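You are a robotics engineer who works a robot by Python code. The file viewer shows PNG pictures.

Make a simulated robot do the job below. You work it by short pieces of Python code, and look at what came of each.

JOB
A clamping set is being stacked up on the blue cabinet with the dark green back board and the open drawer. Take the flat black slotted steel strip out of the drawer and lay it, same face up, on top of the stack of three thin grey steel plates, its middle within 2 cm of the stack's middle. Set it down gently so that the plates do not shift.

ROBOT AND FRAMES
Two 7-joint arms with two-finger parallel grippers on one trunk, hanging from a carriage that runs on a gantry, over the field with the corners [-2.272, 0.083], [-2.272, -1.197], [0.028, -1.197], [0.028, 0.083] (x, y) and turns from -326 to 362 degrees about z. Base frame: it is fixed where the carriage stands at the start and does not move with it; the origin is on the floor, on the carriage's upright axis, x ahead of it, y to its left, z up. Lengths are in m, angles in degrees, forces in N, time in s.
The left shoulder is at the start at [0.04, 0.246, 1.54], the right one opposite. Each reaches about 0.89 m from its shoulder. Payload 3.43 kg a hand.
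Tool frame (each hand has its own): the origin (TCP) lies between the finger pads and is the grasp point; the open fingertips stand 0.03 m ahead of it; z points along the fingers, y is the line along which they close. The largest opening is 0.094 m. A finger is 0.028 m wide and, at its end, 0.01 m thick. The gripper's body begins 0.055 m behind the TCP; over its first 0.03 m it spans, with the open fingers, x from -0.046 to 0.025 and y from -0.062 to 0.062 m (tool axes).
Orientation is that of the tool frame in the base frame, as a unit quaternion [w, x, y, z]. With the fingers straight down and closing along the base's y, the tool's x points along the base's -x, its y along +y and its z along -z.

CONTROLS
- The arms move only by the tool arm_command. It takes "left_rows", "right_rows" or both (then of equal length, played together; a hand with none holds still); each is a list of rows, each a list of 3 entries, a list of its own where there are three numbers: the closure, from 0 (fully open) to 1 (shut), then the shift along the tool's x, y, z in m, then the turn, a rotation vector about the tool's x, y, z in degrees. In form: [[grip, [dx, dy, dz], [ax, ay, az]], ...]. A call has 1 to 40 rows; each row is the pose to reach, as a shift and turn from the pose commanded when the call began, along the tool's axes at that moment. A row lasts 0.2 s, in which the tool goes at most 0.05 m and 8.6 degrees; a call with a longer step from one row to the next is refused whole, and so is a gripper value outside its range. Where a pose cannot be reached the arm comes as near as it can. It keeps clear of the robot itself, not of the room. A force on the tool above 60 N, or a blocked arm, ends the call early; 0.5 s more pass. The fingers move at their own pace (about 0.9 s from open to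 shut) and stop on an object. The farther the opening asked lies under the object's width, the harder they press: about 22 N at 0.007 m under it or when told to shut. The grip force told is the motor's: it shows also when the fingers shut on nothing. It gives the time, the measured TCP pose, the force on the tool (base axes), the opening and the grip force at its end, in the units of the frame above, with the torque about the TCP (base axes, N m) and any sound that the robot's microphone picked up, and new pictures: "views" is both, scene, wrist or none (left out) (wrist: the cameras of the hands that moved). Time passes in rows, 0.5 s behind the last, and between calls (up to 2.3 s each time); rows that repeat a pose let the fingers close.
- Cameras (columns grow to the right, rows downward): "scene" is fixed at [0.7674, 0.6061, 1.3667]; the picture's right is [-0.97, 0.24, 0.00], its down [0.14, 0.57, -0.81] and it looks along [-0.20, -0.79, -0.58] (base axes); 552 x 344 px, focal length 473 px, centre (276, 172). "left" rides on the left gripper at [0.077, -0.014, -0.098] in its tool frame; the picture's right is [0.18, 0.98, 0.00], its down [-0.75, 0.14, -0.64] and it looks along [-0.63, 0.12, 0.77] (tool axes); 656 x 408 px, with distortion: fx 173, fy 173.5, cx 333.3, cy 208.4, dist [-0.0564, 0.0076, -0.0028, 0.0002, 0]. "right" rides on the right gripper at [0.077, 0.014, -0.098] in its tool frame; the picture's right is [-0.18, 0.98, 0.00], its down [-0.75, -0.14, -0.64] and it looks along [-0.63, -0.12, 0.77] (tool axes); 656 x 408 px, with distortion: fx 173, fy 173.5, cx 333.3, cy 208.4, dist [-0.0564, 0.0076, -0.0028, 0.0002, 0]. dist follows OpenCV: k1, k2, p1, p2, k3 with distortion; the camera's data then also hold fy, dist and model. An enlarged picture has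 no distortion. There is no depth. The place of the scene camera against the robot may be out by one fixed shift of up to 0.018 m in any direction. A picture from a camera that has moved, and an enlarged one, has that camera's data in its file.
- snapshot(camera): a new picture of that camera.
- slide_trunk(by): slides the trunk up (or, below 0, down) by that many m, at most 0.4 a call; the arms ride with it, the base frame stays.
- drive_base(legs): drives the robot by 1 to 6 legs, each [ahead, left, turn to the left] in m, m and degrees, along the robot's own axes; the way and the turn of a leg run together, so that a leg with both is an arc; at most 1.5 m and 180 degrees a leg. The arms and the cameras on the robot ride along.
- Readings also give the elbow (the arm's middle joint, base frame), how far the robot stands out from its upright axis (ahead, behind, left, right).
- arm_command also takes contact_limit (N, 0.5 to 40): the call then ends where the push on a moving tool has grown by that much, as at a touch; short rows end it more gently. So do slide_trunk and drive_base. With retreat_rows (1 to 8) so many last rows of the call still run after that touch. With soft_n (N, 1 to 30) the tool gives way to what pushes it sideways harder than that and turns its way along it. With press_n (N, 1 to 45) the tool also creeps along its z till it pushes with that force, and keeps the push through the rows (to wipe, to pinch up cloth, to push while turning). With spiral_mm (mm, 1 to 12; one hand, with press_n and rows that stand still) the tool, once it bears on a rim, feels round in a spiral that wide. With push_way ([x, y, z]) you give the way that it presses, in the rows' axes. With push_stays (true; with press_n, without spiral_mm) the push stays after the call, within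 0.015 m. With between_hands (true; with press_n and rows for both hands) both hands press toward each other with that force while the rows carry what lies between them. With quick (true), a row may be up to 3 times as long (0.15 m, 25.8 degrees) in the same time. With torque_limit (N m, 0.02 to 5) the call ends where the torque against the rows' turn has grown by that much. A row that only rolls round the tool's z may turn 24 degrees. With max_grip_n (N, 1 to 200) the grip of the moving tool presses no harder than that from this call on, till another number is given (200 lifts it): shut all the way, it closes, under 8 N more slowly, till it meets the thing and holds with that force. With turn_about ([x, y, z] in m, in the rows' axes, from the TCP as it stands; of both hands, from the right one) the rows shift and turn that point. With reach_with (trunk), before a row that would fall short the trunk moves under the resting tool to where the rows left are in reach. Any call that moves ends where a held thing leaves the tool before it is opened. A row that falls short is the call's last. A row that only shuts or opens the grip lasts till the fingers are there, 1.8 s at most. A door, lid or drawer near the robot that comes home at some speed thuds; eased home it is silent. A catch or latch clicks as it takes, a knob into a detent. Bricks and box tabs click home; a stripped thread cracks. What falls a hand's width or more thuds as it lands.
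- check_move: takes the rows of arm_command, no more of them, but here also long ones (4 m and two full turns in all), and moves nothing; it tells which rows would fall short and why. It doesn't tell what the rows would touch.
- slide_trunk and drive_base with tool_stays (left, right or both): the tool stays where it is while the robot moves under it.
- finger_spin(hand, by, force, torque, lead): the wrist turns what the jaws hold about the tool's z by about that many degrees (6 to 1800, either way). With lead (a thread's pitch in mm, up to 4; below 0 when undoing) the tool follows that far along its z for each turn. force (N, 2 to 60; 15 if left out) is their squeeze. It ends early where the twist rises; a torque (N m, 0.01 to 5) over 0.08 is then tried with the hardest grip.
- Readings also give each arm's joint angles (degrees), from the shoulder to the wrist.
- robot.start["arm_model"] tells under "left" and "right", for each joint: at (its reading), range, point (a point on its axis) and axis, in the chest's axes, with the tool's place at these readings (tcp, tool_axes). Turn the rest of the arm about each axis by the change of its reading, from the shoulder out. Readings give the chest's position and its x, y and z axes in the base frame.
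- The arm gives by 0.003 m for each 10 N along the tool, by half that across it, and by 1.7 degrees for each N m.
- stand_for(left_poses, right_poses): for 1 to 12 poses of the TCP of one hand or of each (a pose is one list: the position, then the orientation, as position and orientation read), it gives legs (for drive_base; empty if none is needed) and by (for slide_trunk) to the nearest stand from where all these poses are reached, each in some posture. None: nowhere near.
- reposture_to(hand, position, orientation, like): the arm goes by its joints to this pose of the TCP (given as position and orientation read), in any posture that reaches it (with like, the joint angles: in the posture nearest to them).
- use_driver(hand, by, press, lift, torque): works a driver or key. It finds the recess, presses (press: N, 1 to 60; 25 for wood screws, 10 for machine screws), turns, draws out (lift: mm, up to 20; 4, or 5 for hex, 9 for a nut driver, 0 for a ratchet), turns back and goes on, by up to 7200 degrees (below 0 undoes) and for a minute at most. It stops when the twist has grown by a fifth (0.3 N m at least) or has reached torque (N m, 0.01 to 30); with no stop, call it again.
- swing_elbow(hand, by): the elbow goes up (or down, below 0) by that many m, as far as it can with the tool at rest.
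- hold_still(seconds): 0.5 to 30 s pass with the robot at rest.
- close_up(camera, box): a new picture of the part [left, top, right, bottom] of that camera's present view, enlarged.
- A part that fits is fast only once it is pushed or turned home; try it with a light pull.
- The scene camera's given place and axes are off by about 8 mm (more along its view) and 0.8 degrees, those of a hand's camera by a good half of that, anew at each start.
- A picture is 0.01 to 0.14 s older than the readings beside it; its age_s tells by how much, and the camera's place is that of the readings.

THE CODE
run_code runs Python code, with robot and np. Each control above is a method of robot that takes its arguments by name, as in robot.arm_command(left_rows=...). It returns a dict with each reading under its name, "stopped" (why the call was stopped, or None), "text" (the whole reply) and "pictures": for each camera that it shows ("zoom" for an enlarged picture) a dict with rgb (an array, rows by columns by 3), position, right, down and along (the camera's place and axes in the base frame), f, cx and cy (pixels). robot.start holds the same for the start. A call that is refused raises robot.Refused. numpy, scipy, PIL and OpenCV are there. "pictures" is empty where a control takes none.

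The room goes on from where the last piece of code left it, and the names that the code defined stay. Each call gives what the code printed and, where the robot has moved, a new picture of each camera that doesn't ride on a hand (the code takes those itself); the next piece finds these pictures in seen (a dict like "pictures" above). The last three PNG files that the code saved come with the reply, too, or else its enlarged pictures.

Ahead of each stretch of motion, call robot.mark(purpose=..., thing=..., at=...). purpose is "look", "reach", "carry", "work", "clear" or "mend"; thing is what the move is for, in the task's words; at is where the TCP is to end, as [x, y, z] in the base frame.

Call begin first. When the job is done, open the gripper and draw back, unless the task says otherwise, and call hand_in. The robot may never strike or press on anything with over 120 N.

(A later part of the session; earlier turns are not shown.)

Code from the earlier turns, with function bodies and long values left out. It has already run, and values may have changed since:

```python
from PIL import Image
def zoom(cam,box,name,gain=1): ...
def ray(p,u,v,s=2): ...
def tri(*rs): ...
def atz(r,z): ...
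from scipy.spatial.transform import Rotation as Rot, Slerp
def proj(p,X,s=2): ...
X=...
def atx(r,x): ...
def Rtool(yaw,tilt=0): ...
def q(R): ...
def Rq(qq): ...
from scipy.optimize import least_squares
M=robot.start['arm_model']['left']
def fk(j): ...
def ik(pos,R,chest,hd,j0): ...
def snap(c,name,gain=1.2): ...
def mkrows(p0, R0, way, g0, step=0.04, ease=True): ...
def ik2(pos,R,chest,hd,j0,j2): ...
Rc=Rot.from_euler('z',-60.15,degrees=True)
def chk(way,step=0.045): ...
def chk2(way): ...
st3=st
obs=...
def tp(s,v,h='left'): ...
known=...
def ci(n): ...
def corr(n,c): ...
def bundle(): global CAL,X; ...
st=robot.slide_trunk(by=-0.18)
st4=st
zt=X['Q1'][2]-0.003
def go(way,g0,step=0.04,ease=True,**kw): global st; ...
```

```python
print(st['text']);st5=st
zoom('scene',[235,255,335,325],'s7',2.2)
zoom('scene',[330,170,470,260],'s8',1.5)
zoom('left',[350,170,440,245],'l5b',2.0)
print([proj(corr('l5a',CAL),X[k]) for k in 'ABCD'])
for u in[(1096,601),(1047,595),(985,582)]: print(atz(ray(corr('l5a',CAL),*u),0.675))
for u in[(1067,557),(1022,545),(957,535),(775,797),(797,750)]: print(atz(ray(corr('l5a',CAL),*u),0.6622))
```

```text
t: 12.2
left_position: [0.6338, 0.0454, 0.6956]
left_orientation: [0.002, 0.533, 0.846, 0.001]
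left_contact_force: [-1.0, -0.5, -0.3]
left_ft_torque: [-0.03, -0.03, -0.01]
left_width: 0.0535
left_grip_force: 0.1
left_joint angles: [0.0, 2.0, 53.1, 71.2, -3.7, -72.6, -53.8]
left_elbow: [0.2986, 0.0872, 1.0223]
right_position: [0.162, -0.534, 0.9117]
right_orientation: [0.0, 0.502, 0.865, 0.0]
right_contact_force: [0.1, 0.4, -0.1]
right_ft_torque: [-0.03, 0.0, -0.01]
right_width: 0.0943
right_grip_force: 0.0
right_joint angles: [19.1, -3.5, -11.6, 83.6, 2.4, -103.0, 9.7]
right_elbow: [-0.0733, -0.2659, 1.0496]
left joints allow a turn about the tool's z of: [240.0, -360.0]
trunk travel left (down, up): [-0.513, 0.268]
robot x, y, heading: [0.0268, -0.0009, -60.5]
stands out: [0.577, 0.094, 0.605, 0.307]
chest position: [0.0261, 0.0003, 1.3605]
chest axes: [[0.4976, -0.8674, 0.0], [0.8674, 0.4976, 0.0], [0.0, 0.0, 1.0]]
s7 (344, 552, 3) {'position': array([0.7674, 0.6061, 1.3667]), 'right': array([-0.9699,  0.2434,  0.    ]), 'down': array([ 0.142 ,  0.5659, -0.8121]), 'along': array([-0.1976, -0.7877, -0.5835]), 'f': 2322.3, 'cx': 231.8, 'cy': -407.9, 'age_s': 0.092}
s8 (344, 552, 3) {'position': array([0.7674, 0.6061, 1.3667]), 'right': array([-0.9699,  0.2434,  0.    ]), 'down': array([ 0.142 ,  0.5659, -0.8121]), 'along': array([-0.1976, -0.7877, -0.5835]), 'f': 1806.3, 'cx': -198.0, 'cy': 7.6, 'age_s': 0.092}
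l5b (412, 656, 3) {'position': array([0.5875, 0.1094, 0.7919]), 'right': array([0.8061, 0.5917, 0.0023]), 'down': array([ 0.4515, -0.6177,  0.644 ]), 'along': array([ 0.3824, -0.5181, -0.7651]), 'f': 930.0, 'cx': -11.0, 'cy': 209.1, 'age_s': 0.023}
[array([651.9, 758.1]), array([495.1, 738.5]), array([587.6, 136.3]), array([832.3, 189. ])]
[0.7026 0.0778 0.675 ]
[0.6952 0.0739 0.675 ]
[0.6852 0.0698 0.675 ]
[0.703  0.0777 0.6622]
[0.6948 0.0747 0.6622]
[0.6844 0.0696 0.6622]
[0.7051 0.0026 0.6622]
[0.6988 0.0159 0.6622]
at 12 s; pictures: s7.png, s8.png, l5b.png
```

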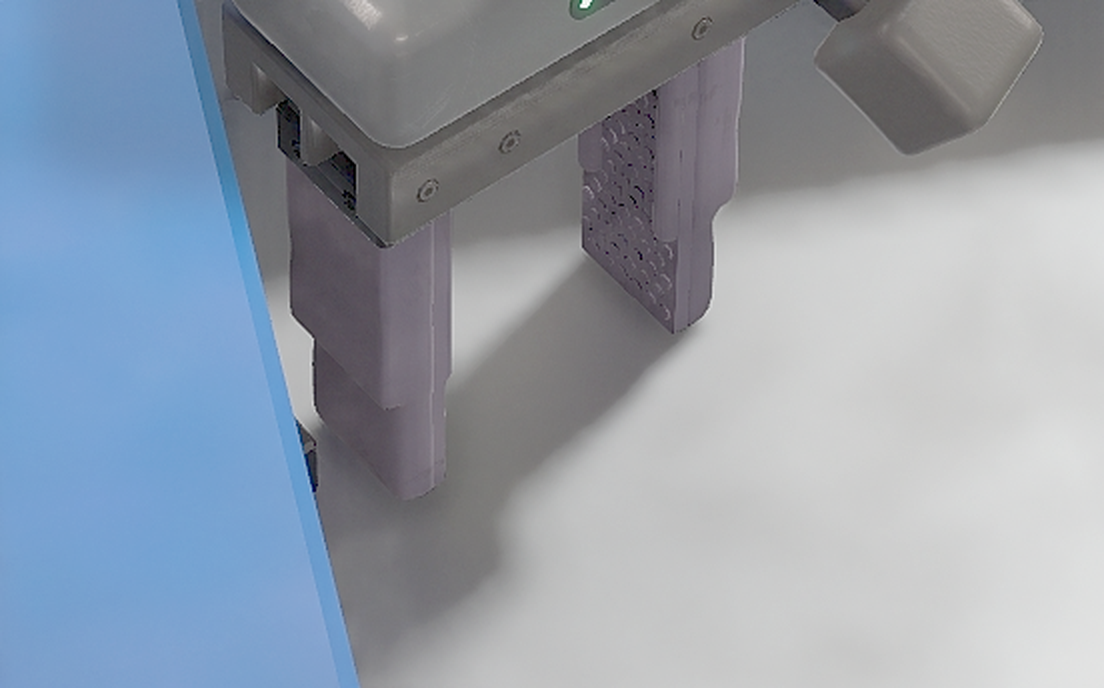

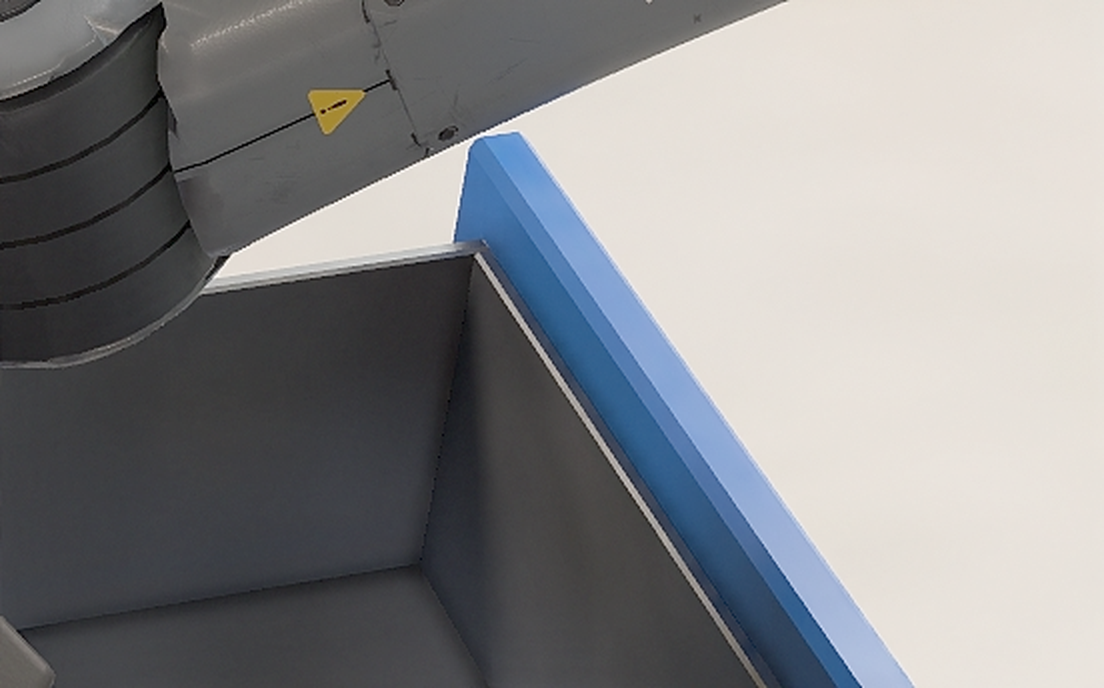

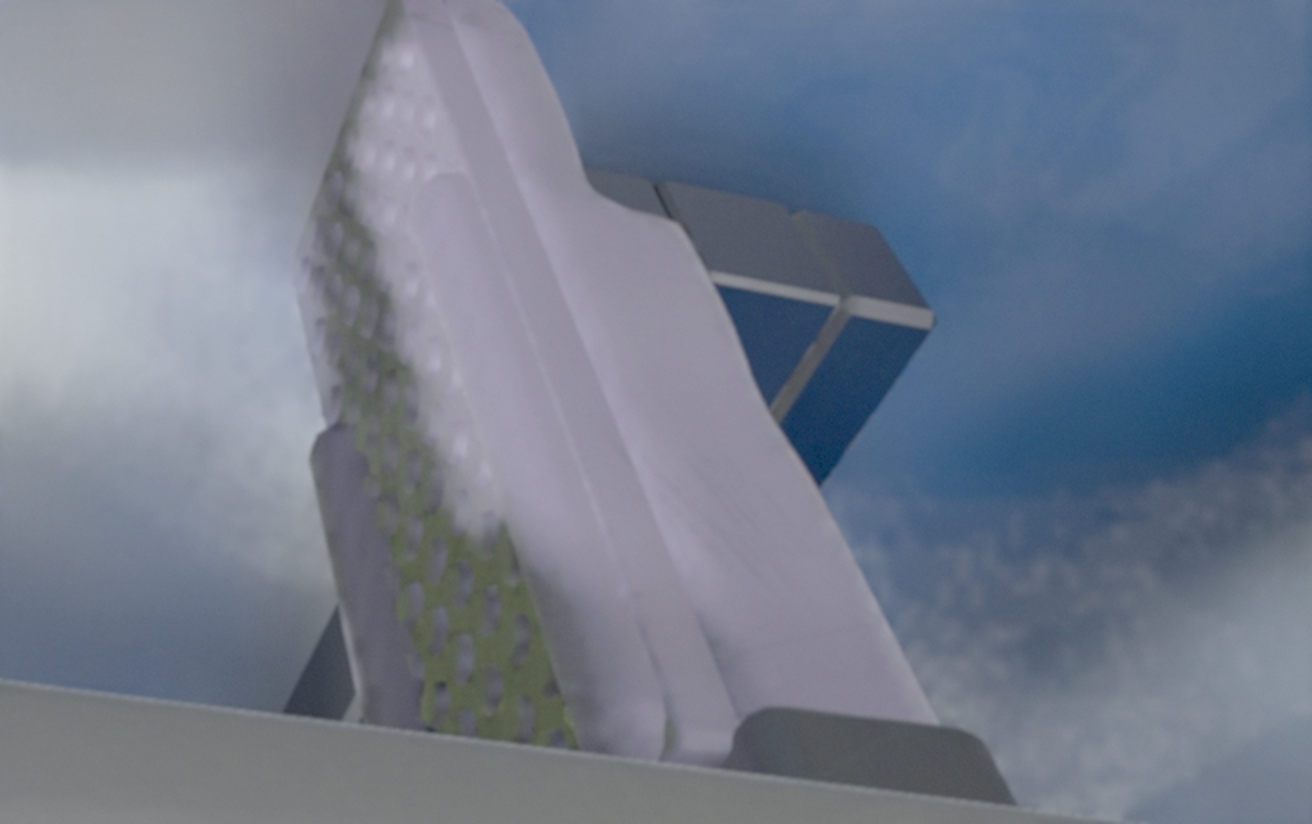

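```python
zoom('left',[500,310,656,408],'l5c',2.0)
zoom('scene',[230,150,400,310],'s9',2.0)
def at(r,k,val):
    o,d=r;return (o+d*(val-o[k])/d[k]).round(4)
print('back wall',[atz(ray(corr('l5',CAL),*u),0.6622) for u in[(940,487),(1100,392),(1305,280)]])
print('side wall',[atz(ray(corr('l5',CAL),*u),0.6622) for u in[(5,175),(505,412)]],atz(ray(corr('l4a',CAL),700,750),0.6622))
print('under edge',[at(ray(corr(n,CAL),u,v),0,0.6993) for n,u,v in[('l4a',1015,822),('l4a',1311,601),('l3a',1088,822),('l3a',1311,570),('l2c',1160,0),('l2c',600,378)]])
```

```text
l5c (412, 656, 3) {'position': array([0.5875, 0.1094, 0.7919]), 'right': array([0.8061, 0.5917, 0.0023]), 'down': array([ 0.4515, -0.6177,  0.644 ]), 'along': array([ 0.3824, -0.5181, -0.7651]), 'f': 613.7, 'cx': -625.3, 'cy': -389.2, 'age_s': 0.023}
s9 (344, 552, 3) {'position': array([0.7674, 0.6061, 1.3667]), 'right': array([-0.9699,  0.2434,  0.    ]), 'down': array([ 0.142 ,  0.5659, -0.8121]), 'along': array([-0.1976, -0.7877, -0.5835]), 'f': 1016.0, 'cx': 192.2, 'cy': 47.3, 'age_s': 0.092}
back wall [array([0.828 , 0.0704, 0.6622]), array([0.8231, 0.1584, 0.6622]), array([0.8219, 0.2262, 0.6622])]
side wall [array([ 0.4192, -0.0299,  0.6622]), array([ 0.5877, -0.0286,  0.6622])] [ 0.739  -0.0328  0.6622]
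under edge [array([0.6993, 0.0567, 0.8002]), array([0.6993, 0.105 , 0.7998]), array([0.6993, 0.0621, 0.801 ]), array([0.6993, 0.1041, 0.8015]), array([0.6993, 0.0093, 0.8   ]), array([ 0.6993, -0.059 ,  0.7997])]
at 12 s; pictures: l5c.png, s9.png
```

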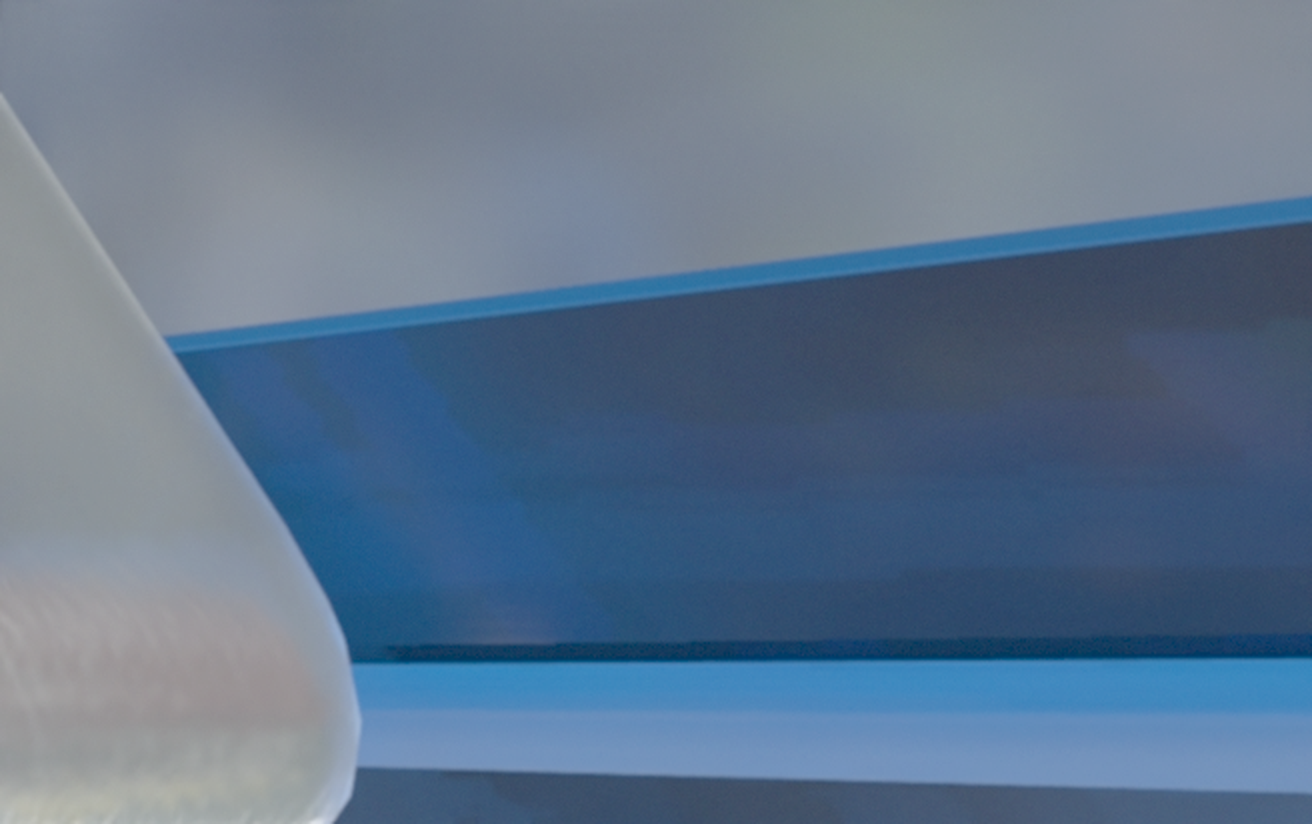

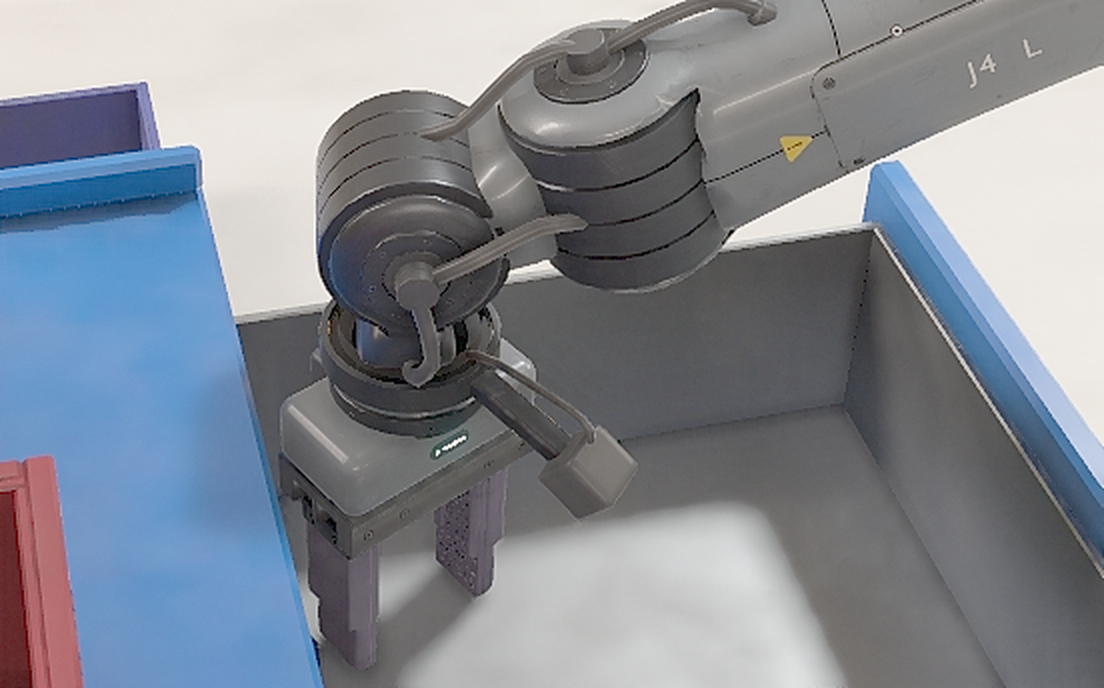

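```python
c5=corr('l5c',CAL)
for v in (778,712,660,297,280): print(v,at(ray(c5,700,v),0,0.6993),at(ray(c5,700,v),0,0.822))
# hand camera housing, from two scene pictures (s5, s7) is roughly a 25 mm cube
def box(x,y,z,n=5): return np.array([[a,b,c] for a in np.linspace(*x,n) for b in np.linspace(*y,n) for c in np.linspace(*z,n)])
def cyl(r,z,n=24,m=5): return np.array([[r*np.cos(a),r*np.sin(a),c] for a in np.linspace(0,2*np.pi,n,endpoint=False) for c in np.linspace(*z,m)])
Ac=np.array([[.18,.98,0],[-.75,.14,-.64],[-.63,.12,.77]]).T
camp=box((-.014,.014),(-.014,.014),(-.028,0),3)@Ac.T+[.077,-.014,-.098]
HAND={'rail':box((-.023,.023),(-.048,.048),(-.075,-.053)),'body':box((-.025,.025),(-.047,.047),(-.107,-.075)),'box':box((-.046,-.025),(-.016,.016),(-.107,-.063)),'ring':cyl(.036,(-.145,-.107)),'cam':camp}
from PIL import ImageDraw
for nm,s_ in (('s5',st3),('s9',st5)):
    im=Image.open(nm+'.png').convert('RGB');d=ImageDraw.Draw(im)
    for k,col in zip(HAND,['red','lime','yellow','cyan','magenta']):
        for v in HAND[k]:
            u=proj(corr(nm,CAL),tp(s_,v));d.ellipse([u[0]-1,u[1]-1,u[0]+1,u[1]+1],fill=col)
    for sx in(-1,1):
        for y in(-.0368,-.0268,.0268,.0368):
            u=proj(corr(nm,CAL),tp(s_,[sx*.014,y,.03]));d.ellipse([u[0]-2,u[1]-2,u[0]+2,u[1]+2],fill='red')
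    im.save(nm+'o.png')
```

```text
778 [0.6993 0.0866 0.7959] [0.822  0.0672 0.8   ]
712 [0.6993 0.0881 0.7942] [0.822  0.0703 0.7964]
660 [0.6993 0.0893 0.7928] [0.822  0.0728 0.7935]
297 [0.6993 0.0982 0.7824] [0.822  0.0915 0.7717]
280 [0.6993 0.0986 0.7819] [0.822  0.0924 0.7706]
at 12 s; pictures: s5o.png, s9o.png
```

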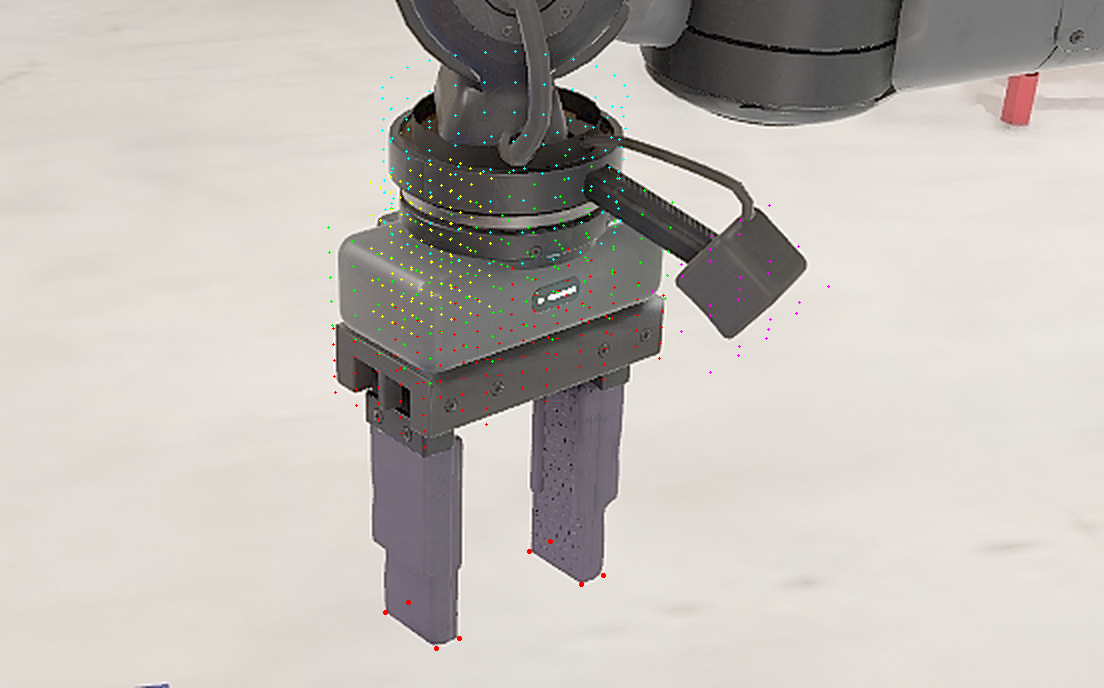

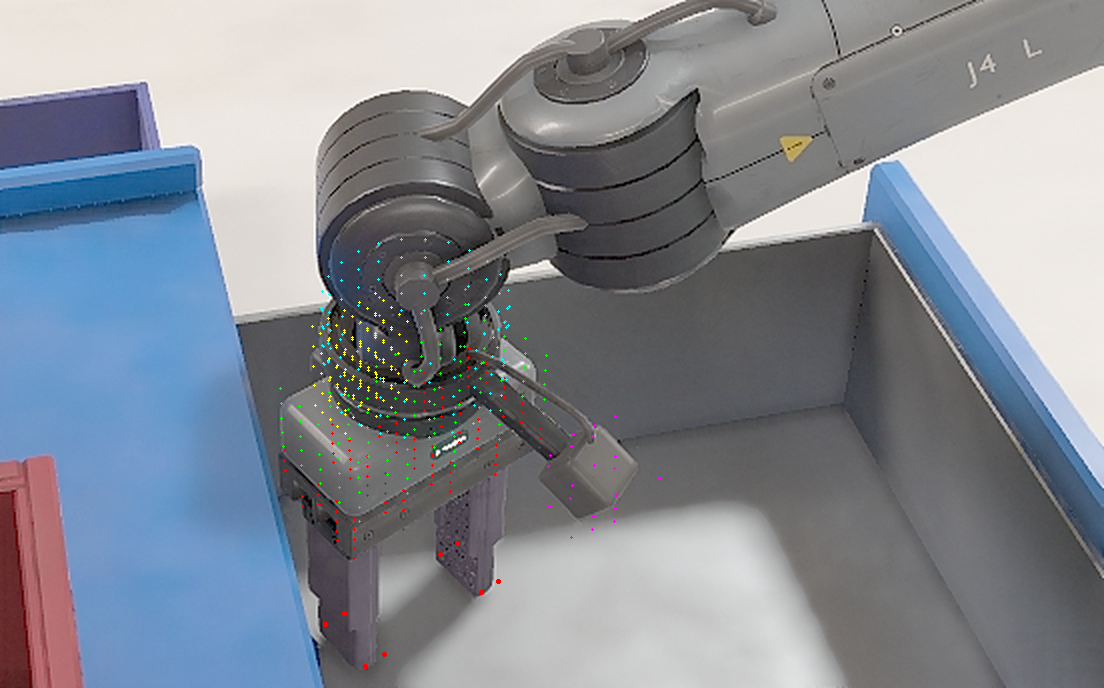

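```python
HAND['body']=box((-.025,.025),(-.046,.046),(-.103,-.075));HAND['ring']=cyl(.035,(-.138,-.103));HAND['box']=box((-.046,-.025),(-.016,.016),(-.103,-.063))
Dn=atz(ray(corr('l5b',CAL),936,322),0.675);Dn2=atz(ray(corr('l5b',CAL),878,226),0.6622)
e1=atz(ray(corr('l5b',CAL),822,485),0.675);e2=atz(ray(corr('l5b',CAL),286,711),0.6622);e3=atz(ray(corr('l5b',CAL),336,608),0.6622)
Cn=atz(ray(corr('s7',CAL),316,443),0.675)
print(Dn,Dn2,e1,e2,e3,Cn,np.degrees(np.arctan2(*(Cn-e2)[1::-1])))
u=np.array([np.cos(np.radians(115.3)),np.sin(np.radians(115.3)),0]);w=np.array([u[1],-u[0],0])
SC=Dn-0.0495*u-0.0145*w;print('centre',SC,Cn-0.0495*u+0.0145*w)
ch=np.array(st['chest position']);ZF=0.6622
def boxd(Pts,lo_,hi_):
    d=np.maximum(np.array(lo_)-Pts,Pts-np.array(hi_));return (np.linalg.norm(np.maximum(d,0),axis=1)+np.minimum(d.max(1),0)).min()
OBS={'top':([.699,-.085,.795],[1.2,.8,.818]),'lip':([.699,-.085,.8],[1.2,-.066,.838]),'wall':([.39,-.037,.66],[.83,-.030,.772]),'front':([.37,-.08,.66],[.404,.7,.80]),'crate':([.774,.193,.818],[1.05,.6,.94])}
def axes_j(j):
    T=np.eye(3);ax=[]
    for i in range(7):
        a=np.array(M['axis'][i]);a=a/np.linalg.norm(a);ax.append(T@a);T=T@Rot.from_rotvec(a*np.radians(j[i]-M['at'][i])).as_matrix()
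    return Rc.apply(np.array(ax))
def cylat(c,a,r,h):
    Rm=Rot.align_vectors([a],[[0,0,1]])[0];return Rm.apply(cyl(r,(-h,h)))+c
def clear(pos,R,j0):
    j,e,pts=ik(pos,R,ch,-60.15,j0);ax=axes_j(j)
    parts={k:R.apply(v)+pos for k,v in HAND.items()}
    parts['j6']=np.r_[cylat(pts[5],ax[5],.038,.038),cylat(pts[5],ax[5],.012,.058)];parts['j5']=cylat(pts[4],ax[4],.04,.048)
    fa=pts[4]-pts[3];parts['fore']=cylat((pts[4]+pts[3])/2,fa/np.linalg.norm(fa),.05,.16)
    res=sorted([(round(float(boxd(v,*OBS[o])),4),k,o) for k,v in parts.items() for o in OBS])
    ea=np.degrees((Rc*Rot.from_matrix(fk(j)[1])*R.inv()).magnitude())
    return j,round(e,4),round(ea,1),res[:2],round(parts['cam'][:,2].min()-ZF,3)
CORN=np.array([.014,0,.03])
def grasp(yaw,tilt,s,h=0.002):
    R=Rtool(yaw,tilt);g=SC+s*u;g[2]=ZF+h;return g-R.apply(CORN),R
print(Rtool(115,45).as_matrix().T.round(2))
jn=np.array(st['left_joint angles'])
for yaw in(115,125,135):
  for tilt in(35,42,50):
    for s in(0.0,0.015):
        p,R=grasp(yaw,tilt,s);j,e,ea,r,cz=clear(p,R,jn);print(yaw,tilt,s,j.round(0),e,ea,r,cz)
```

```text
[0.7031 0.0775 0.675 ] [0.7029 0.0779 0.6622] [0.7104 0.061  0.675 ] [0.7047 0.0021 0.6622] [0.6981 0.0167 0.6622] [0.6788 0.0664 0.675 ] 111.93954530647295
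centre [0.71114502 0.02655122 0.675     ] [0.71306341 0.0278446  0.675     ]
[[-0.3   0.64 -0.71]
 [ 0.91  0.42  0.  ]
 [ 0.3  -0.64 -0.71]]
115 35 0.0 [ 12.  11.  90.  48. -41. -54. -60.] 0.0 0.0 [(-0.0106, 'ring', 'top'), (-0.0104, 'box', 'top')] 0.056
115 35 0.015 [ 11.  11.  91.  48. -43. -55. -59.] 0.0 0.0 [(-0.0088, 'box', 'top'), (-0.0076, 'ring', 'top')] 0.056
115 42 0.0 [ 11.  15.  95.  39. -48. -50. -60.] 0.0 0.0 [(-0.0079, 'box', 'top'), (-0.0045, 'ring', 'top')] 0.04
115 42 0.015 [ 10.  15.  96.  40. -51. -50. -59.] 0.0 0.0 [(-0.0015, 'box', 'top'), (-0.0005, 'ring', 'top')] 0.04
115 50 0.0 [ 11.  20. 107.  26. -50. -50. -72.] 0.0 0.0 [(0.0001, 'box', 'top'), (0.0055, 'ring', 'top')] 0.02
115 50 0.015 [ 10.  20. 108.  26. -52. -50. -71.] 0.0 0.0 [(0.0065, 'box', 'top'), (0.0107, 'ring', 'top')] 0.02
125 35 0.0 [ 12.   6.  88.  54. -38. -50. -51.] 0.0 0.0 [(-0.0097, 'box', 'top'), (-0.004, 'ring', 'top')] 0.056
125 35 0.015 [ 11.   6.  89.  55. -40. -50. -51.] 0.0 0.0 [(-0.0044, 'box', 'top'), (-0.0005, 'body', 'top')] 0.056
125 42 0.0 [ 10.   9.  91.  48. -47. -43. -49.] 0.0 0.0 [(-0.0008, 'box', 'top'), (0.0055, 'ring', 'top')] 0.04
125 42 0.015 [  8.   9.  92.  49. -49. -43. -48.] 0.0 0.0 [(0.0028, 'box', 'top'), (0.0059, 'body', 'top')] 0.04
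125 50 0.0 [  8.  13.  94.  37. -53. -34. -51.] 0.0 0.0 [(0.0088, 'box', 'top'), (0.0154, 'body', 'top')] 0.02
125 50 0.015 [  6.  13.  95.  38. -55. -34. -50.] 0.0 0.0 [(0.0143, 'box', 'top'), (0.0154, 'body', 'top')] 0.02
135 35 0.0 [ 11.   2.  85.  60. -33. -46. -44.] 0.0 0.0 [(-0.0044, 'box', 'top'), (-0.0005, 'body', 'top')] 0.056
135 35 0.015 [ 10.   2.  87.  60. -35. -46. -44.] 0.0 0.0 [(-0.0019, 'box', 'top'), (-0.0005, 'body', 'top')] 0.056
135 42 0.0 [  9.   3.  88.  56. -41. -38. -42.] 0.0 0.0 [(0.0032, 'box', 'top'), (0.0059, 'body', 'top')] 0.04
135 42 0.015 [  8.   3.  89.  56. -43. -38. -41.] 0.0 0.0 [(0.0072, 'body', 'top'), (0.0083, 'box', 'top')] 0.04
135 50 0.0 [  6.   6.  89.  48. -48. -28. -41.] 0.0 0.0 [(0.0161, 'box', 'top'), (0.0182, 'body', 'top')] 0.02
135 50 0.015 [  5.   6.  90.  49. -50. -27. -41.] 0.0 0.0 [(0.0208, 'box', 'top'), (0.0223, 'body', 'top')] 0.02
at 12 s; pictures: none, as the robot has not moved
```

```python
from scipy.interpolate import PchipInterpolator
def cpose(c,yaw,tilt):
    R=Rtool(yaw,tilt);return np.array(c)-R.apply(CORN),R
def cur_key():
    R=Rq(st['left_orientation']);m=R.as_matrix();y=m[:,1];yaw=np.degrees(np.arctan2(y[1],y[0]))+90
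    h=np.array([np.cos(np.radians(yaw)),np.sin(np.radians(yaw)),0]);tilt=np.degrees(np.arctan2(-m[:,2]@h,-m[2,2]))
    return list(tp(st,CORN))+[yaw,tilt]
def spline(keys,step=0.03,astep=6.5,ease=True):
    K=np.array(keys,float);Ps=[cpose(k[:3],k[3],k[4]) for k in K]
    d=[max(np.linalg.norm(Ps[i+1][0]-Ps[i][0])/step,np.degrees((Ps[i][1].inv()*Ps[i+1][1]).magnitude())/astep) for i in range(len(K)-1)]
    s=np.r_[0,np.cumsum(d)];n=int(np.ceil(s[-1]))+(2 if ease else 0);wt=np.ones(n)
    if ease and n>=4: wt[0]=wt[-1]=.35;wt[1]=wt[-2]=.75
    f=PchipInterpolator(s,K);return [cpose(k[:3],k[3],k[4]) for k in f(np.cumsum(wt)/wt.sum()*s[-1])]
def torows(poses,g):
    p0=np.array(st['left_position']);R0=Rq(st['left_orientation'])
    return [[g,R0.inv().apply(p-p0).tolist(),np.degrees((R0.inv()*R).as_rotvec()).tolist()] for p,R in poses]
FING=np.r_[box((-.014,.014),(.0268,.0368),(-.01,.03),9),box((-.014,.014),(-.0368,-.0268),(-.01,.03),9)]
def review(poses,strip=True):
    j=np.array(st['left_joint angles'])
    for p,R in poses:
        j,e,ea,r,cz=clear(p,R,j);F=R.apply(FING)+p-SC;F=np.c_[F@u,F@w,F[:,2]]
        print(p.round(3),j.round(0),e,r[0],cz,round(boxd(F,[-.0495,-.0145,-.013],[.0495,.0145,0]),4) if strip else '')
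SC=np.array([0.7116,0.0268,0.675])
k3=list((SC+0.07*u)[:2])+[0.668,126,50];k4=list((SC+0.004*u)[:2])+[0.6648,128,50]
pathA=spline([cur_key(),[0.630,0.075,0.672,118,17],[0.650,0.088,0.672,122,35],k3]);review(pathA)
pathB=spline([k3,k4],step=0.015,ease=False);print();review(pathB)
pathC=spline([k4,[0.69,0.045,0.671,132,50],[0.645,0.07,0.69,145,50],[0.625,0.075,0.77,160,50],[0.635,0.075,0.85,170,50],[0.72,0.073,0.885,180,50],[0.82,0.073,0.88,180,50],[0.86,0.073,0.866,180,50]],step=0.04);print();review(pathC,False)
print(robot.check_move(left_rows=torows(pathA+pathB+pathC,0.42))['text'])
print('boxes',[atz(ray(corr('l3',CAL),*a),0.68) for a in[(895,35),(925,80)]])
```

```text
[0.633 0.049 0.697] [  1.   1.  57.  72.  -6. -72. -55.] 0.0 (0.0149, 'body', 'top') 0.12 0.0097
[0.633 0.056 0.701] [  2.  -2.  64.  74. -11. -70. -57.] 0.0 (0.0189, 'body', 'top') 0.116 0.007
[0.632 0.065 0.704] [  5.  -4.  75.  75. -19. -69. -59.] 0.0 (0.0238, 'body', 'top') 0.108 0.0042
[0.632 0.074 0.705] [  8.  -5.  85.  75. -28. -67. -60.] 0.0 (0.028, 'body', 'top') 0.097 0.0085
[0.636 0.082 0.705] [ 11.  -3.  95.  72. -37. -65. -61.] 0.0 (0.0293, 'rail', 'top') 0.085 0.0132
[0.643 0.09  0.705] [ 13.  -1. 103.  67. -44. -64. -61.] 0.0 (0.0288, 'body', 'top') 0.072 0.0167
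[0.65  0.095 0.704] [ 14.   3. 110.  62. -51. -62. -62.] 0.0 (0.0284, 'body', 'top') 0.058 0.0186
[0.66  0.098 0.702] [ 13.   7. 116.  54. -55. -59. -63.] 0.0 (0.0276, 'body', 'top') 0.042 0.0182
[0.669 0.101 0.699] [ 12.  10. 119.  46. -57. -56. -65.] 0.0 (0.0273, 'body', 'top') 0.03 0.0174
[0.673 0.101 0.698] [ 12.  12. 121.  42. -57. -54. -67.] 0.0 (0.0274, 'body', 'top') 0.024 0.0125

[0.679 0.089 0.697] [  2.  13.  95.  40. -60. -32. -46.] 0.0 (0.0237, 'body', 'top') 0.023 0.0105
[0.685 0.077 0.697] [  3.  12.  94.  41. -58. -32. -46.] 0.0 (0.02, 'body', 'top') 0.023 0.0103
[0.69  0.065 0.696] [  4.  12.  94.  41. -56. -32. -46.] 0.0 (0.017, 'body', 'top') 0.022 0.0094
[0.696 0.053 0.695] [  5.  11.  93.  41. -55. -32. -46.] 0.0 (0.0151, 'body', 'top') 0.022 0.009
[0.701 0.041 0.695] [  6.  11.  92.  41. -53. -32. -47.] 0.0 (0.0119, 'box', 'top') 0.021 0.0087

[0.69  0.05  0.698] [  5.   8.  91.  47. -54. -30. -42.] 0.0 (0.0185, 'body', 'top') 0.024 
[0.669 0.062 0.705] [  4.   1.  94.  57. -55. -31. -39.] 0.0 (0.0352, 'body', 'top') 0.031 
[0.644 0.074 0.713] [  5.  -6.  97.  66. -54. -31. -35.] 0.0 (0.0162, 'j5', 'front') 0.039 
[0.629 0.079 0.727] [  7. -12. 100.  76. -52. -31. -32.] 0.0 (0.0144, 'j5', 'front') 0.054 
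[0.617 0.08  0.761] [ 10. -19. 102.  88. -49. -33. -28.] 0.0 (0.038, 'j5', 'front') 0.087 
[0.612 0.08  0.8  ] [ 20. -23. 112.  98. -50. -39. -29.] 0.0 (0.0549, 'cam', 'front') 0.126 
[0.614 0.079 0.842] [ 33. -23. 124. 108. -51. -46. -33.] 0.0 (0.066, 'cam', 'front') 0.168 
[0.621 0.078 0.878] [ 42. -23. 128. 115. -48. -50. -36.] 0.0 (0.0929, 'cam', 'front') 0.205 
[0.645 0.076 0.899] [ 48. -23. 125. 117. -34. -50. -45.] 0.0 (0.1238, 'cam', 'front') 0.225 
[0.688 0.073 0.913] [ 50. -21. 117. 114. -16. -49. -55.] 0.0 (0.1296, 'rail', 'top') 0.239 
[0.728 0.073 0.915] [ 50. -16. 112. 109.  -8. -48. -60.] 0.0 (0.1053, 'rail', 'crate') 0.241 
[0.767 0.073 0.913] [ 49. -12. 108. 103.  -2. -47. -63.] 0.0 (0.0829, 'rail', 'crate') 0.239 
[0.806 0.073 0.91 ] [ 48.  -6. 105.  95.   2. -45. -65.] 0.0 (0.0727, 'rail', 'crate') 0.236 
[0.833 0.073 0.902] [ 48.  -2. 104.  89.   4. -42. -65.] 0.0 (0.072, 'cam', 'top') 0.228 
[0.846 0.073 0.896] [ 47.  -0. 103.  85.   4. -40. -65.] 0.0 (0.0663, 'cam', 'top') 0.222 
every row is in reach
boxes [array([0.6904, 0.2813, 0.68  ]), array([0.7392, 0.2814, 0.68  ])]
at 12 s; pictures: scene
```

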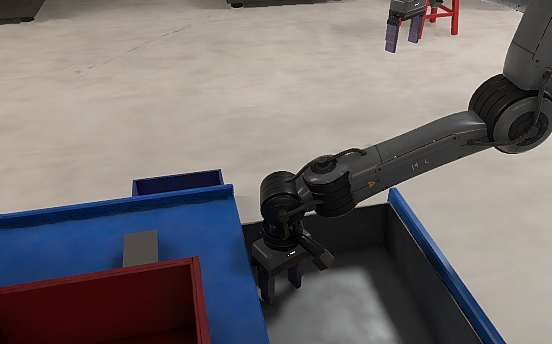

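```python
def run(poses,g,**kw):
    global st
    rows=torows(poses,g);c=robot.check_move(left_rows=rows)['text'];assert c.startswith('every'),c
    st=robot.arm_command(left_rows=rows,**kw)
    print({k:v for k,v in st.items() if (k.startswith('left_') or k in('stopped','t','chest position') or 'sound' in k)});print(np.round(cur_key(),4))
pathA=spline([cur_key(),[0.626,0.076,0.673,118,17],[0.648,0.088,0.673,122,35],k3])
robot.mark(purpose="mend",thing="flat black slotted steel strip",at=pathA[-1][0].round(3).tolist())
run(pathA,0.42);st6=st
snap('left','l6',1.8);zoom('left',[280,130,400,225],'l6a',2.0);zoom('scene',[230,200,410,344],'s10',2.0);
```

```text
{'stopped': None, 't': 14.6, 'left_position': [0.675, 0.102, 0.698], 'left_orientation': [0.377, 0.413, 0.807, -0.193], 'left_contact_force': [0.3, 0.2, 0.3], 'left_ft_torque': [0.0, -0.01, 0.04], 'left_width': 0.0535, 'left_grip_force': 0.1, 'left_joint angles': [13.4, 12.5, 124.1, 43.0, -55.1, -57.8, -70.5], 'left_elbow': [0.3755, 0.086, 1.0382], 'chest position': [0.0261, 0.0003, 1.3602]}
[6.832000e-01 9.060000e-02 6.680000e-01 1.257931e+02 5.008330e+01]
l6a (412, 656, 3) {'position': array([0.5899, 0.193 , 0.7015]), 'right': array([ 0.7286,  0.6703, -0.141 ]), 'down': array([0.1111, 0.0875, 0.9899]), 'along': array([ 0.6759, -0.7369, -0.0107]), 'f': 741.2, 'cx': 298.4, 'cy': 339.6, 'age_s': 0.051}
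s10 (344, 552, 3) {'position': array([0.7674, 0.6061, 1.3667]), 'right': array([-0.9699,  0.2434,  0.    ]), 'down': array([ 0.142 ,  0.5659, -0.8121]), 'along': array([-0.1976, -0.7877, -0.5835]), 'f': 1128.9, 'cx': 170.9, 'cy': -66.9, 'age_s': 0.087}
at 15 s; pictures: scene, l6.png, l6a.png, s10.png
```

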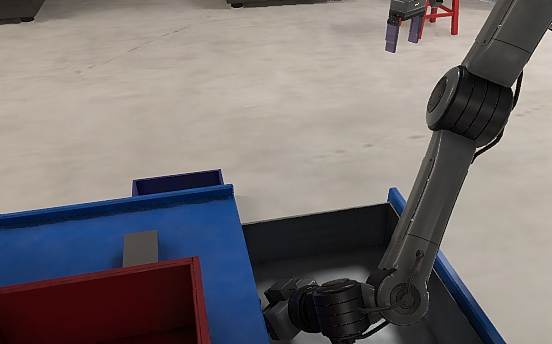

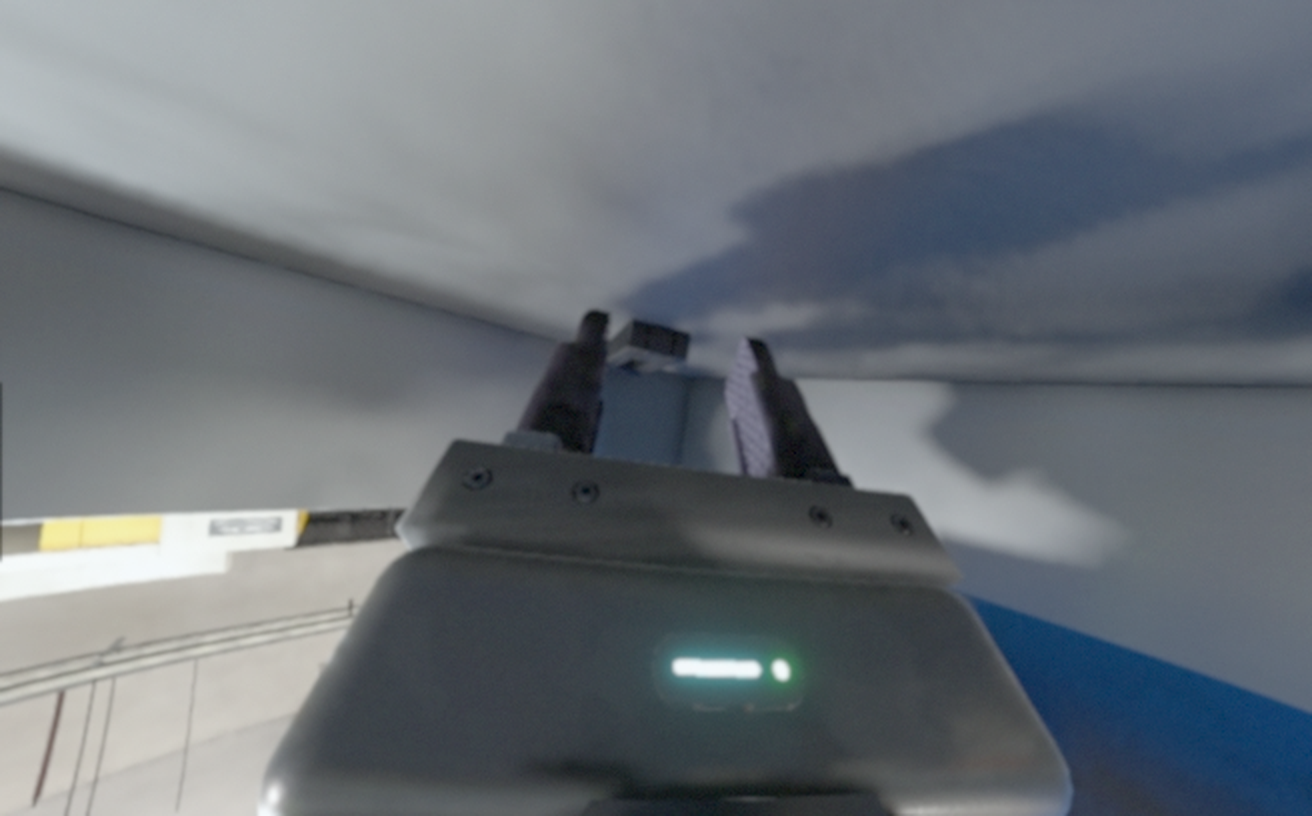

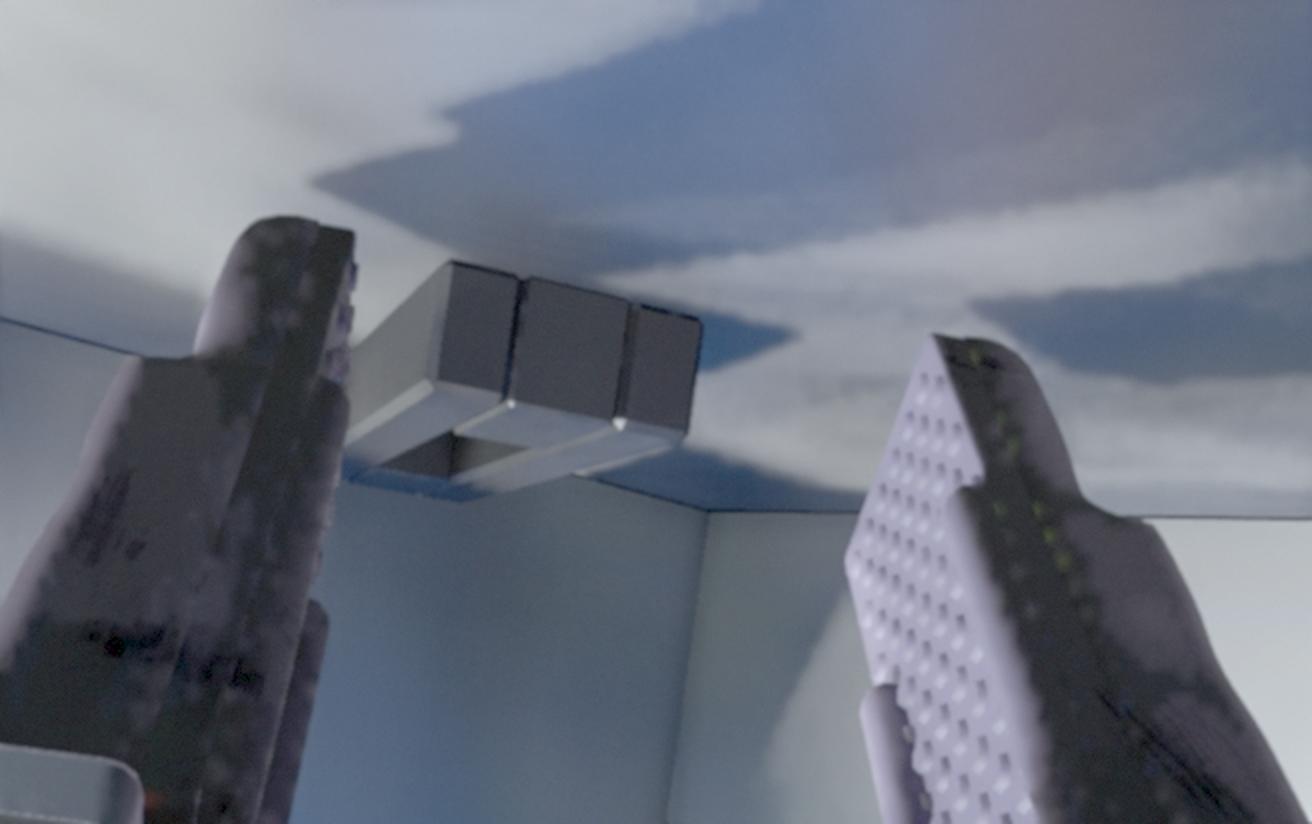

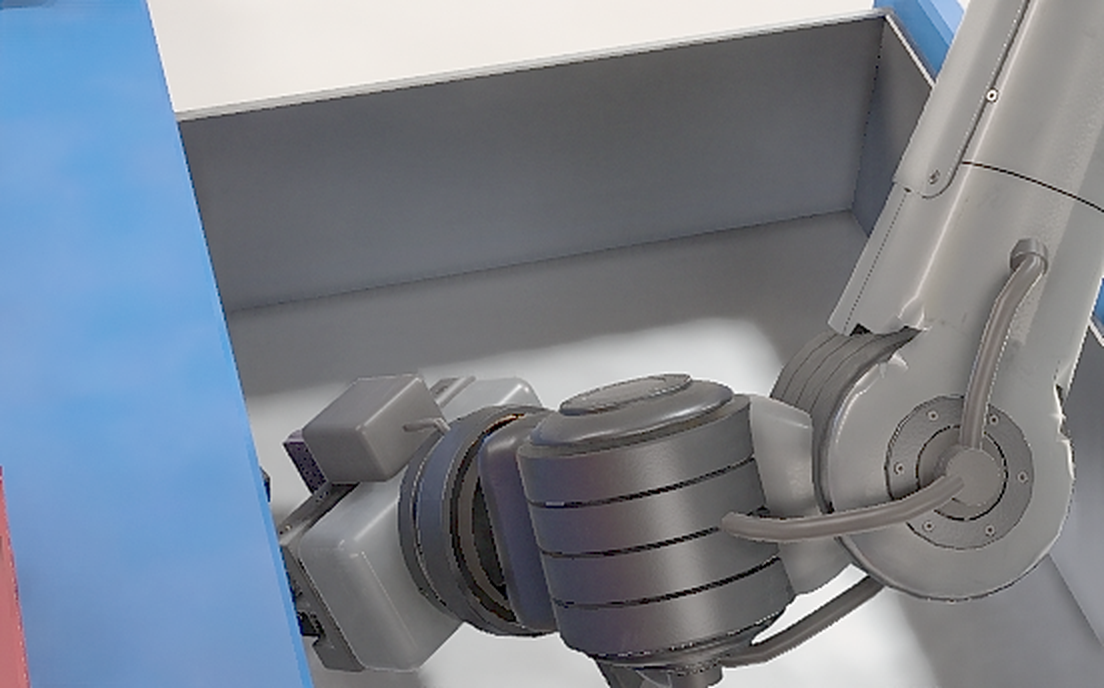

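```python
c6=corr('l6a',CAL)
pl=[((.0495,-.0145,0),(431,384)),((.0495,.0145,0),(688,437)),((.0495,-.0145,-.013),(449,259)),((.0495,.0145,-.013),(705,317)),((-.0495,.0145,0),(466,502))]
for l,uv in pl: print(proj(c6,SC+l[0]*u+l[1]*w+[0,0,l[2]]),uv)
def fitstrip(cam,pl,x0):
    def f(x):
        uu=np.array([np.cos(x[3]),np.sin(x[3]),0]);ww=np.array([uu[1],-uu[0],0]);r=[]
        for l,uv in pl:
            o,d=ray(cam,*uv);v=x[:3]+l[0]*uu+l[1]*ww+[0,0,l[2]]-o;r+=list(np.cross(v/np.linalg.norm(v),d))
        return r
    s=least_squares(f,x0);return s.x[:3].round(4),np.degrees(s.x[3]),np.abs(s.fun).max()
print(fitstrip(c6,pl,np.r_[SC,2.0]))
print(tri(ray(c6,688,437),ray(corr('l5b',CAL),936,322)),tri(ray(c6,705,317),ray(corr('l5b',CAL),878,226)))
print(atz(ray(corr('s10',CAL),269,478),0.675),Cn)
print('tips',[proj(c6,tp(st,v)) for v in([.014,.0268,.03],[.014,-.0268,.03],[-.014,.0268,.03])])
```

```text
[441.1 365.6] (431, 384)
[703.9 419.3] (688, 437)
[459.  239.2] (449, 259)
[720.8 299.8] (705, 317)
[490.4 494. ] (466, 502)
(array([0.7108, 0.0239, 0.6766]), np.float64(113.58738125527627), np.float64(0.0009008386189328921))
(array([0.7009, 0.0781, 0.6774]), [0.0002, 0.0002]) (array([0.7008, 0.0784, 0.6646]), [0.0001, 0.0001])
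[0.6793 0.0661 0.675 ] [0.6788 0.0664 0.675 ]
tips [array([944.8, 338.1]), array([375. , 237.6]), array([856.3, 574.7])]
at 15 s; pictures: none, as the robot has not moved
```

```python
SC=np.array([0.7110,0.0260,0.676]);u=np.array([np.cos(np.radians(114)),np.sin(np.radians(114)),0]);w=np.array([u[1],-u[0],0])
k4=list((SC+0.003*u)[:2])+[0.666,126,50]
pathB=spline([cur_key(),k4],step=0.014,ease=False);review(pathB)
robot.mark(purpose="reach",thing="flat black slotted steel strip",at=pathB[-1][0].round(3).tolist())
run(pathB,0.42,contact_limit=4);st7=st
snap('left','l7',1.8);zoom('left',[280,130,400,225],'l7a',2.0);zoom('scene',[230,200,410,344],'s11',2.0);
```

```text
[0.68  0.09  0.698] [ 14.  12. 123.  43. -53. -57. -71.] 0.0 (0.0219, 'body', 'top') 0.024 0.0095
[0.686 0.077 0.697] [ 15.  11. 121.  44. -52. -56. -71.] 0.0 (0.018, 'body', 'top') 0.023 0.0095
[0.691 0.065 0.697] [ 16.  11. 120.  44. -50. -55. -72.] 0.0 (0.015, 'body', 'top') 0.023 0.0096
[0.696 0.052 0.696] [ 17.  11. 118.  44. -48. -54. -72.] 0.0 (0.0135, 'body', 'top') 0.022 0.0093
[0.702 0.04  0.696] [ 18.  10. 117.  44. -47. -53. -73.] 0.0 (0.0098, 'box', 'top') 0.022 0.009
{'stopped': None, 't': 17.9, 'left_position': [0.7012, 0.0402, 0.6954], 'left_orientation': [0.375, 0.414, 0.807, -0.192], 'left_contact_force': [0.5, 0.8, 0.3], 'left_ft_torque': [-0.02, -0.02, 0.04], 'left_width': 0.0535, 'left_grip_force': 0.1, 'left_joint angles': [18.7, 10.1, 117.7, 44.4, -46.5, -54.5, -73.4], 'left_elbow': [0.3783, 0.0507, 1.0433], 'chest position': [0.0261, -0.0008, 1.3595]}
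[7.093000e-01 2.890000e-02 6.654000e-01 1.256996e+02 4.982910e+01]
l7a (412, 656, 3) {'position': array([0.6175, 0.1325, 0.7003]), 'right': array([ 0.7279,  0.6712, -0.1405]), 'down': array([0.1112, 0.0866, 0.99  ]), 'along': array([ 0.6765, -0.7363, -0.0117]), 'f': 741.2, 'cx': 298.4, 'cy': 339.6, 'age_s': 0.027}
s11 (344, 552, 3) {'position': array([0.7674, 0.6061, 1.3667]), 'right': array([-0.9699,  0.2434,  0.    ]), 'down': array([ 0.142 ,  0.5659, -0.8121]), 'along': array([-0.1976, -0.7877, -0.5835]), 'f': 1128.9, 'cx': 170.9, 'cy': -66.9, 'age_s': 0.063}
at 18 s; pictures: scene, l7.png, l7a.png, s11.png
```

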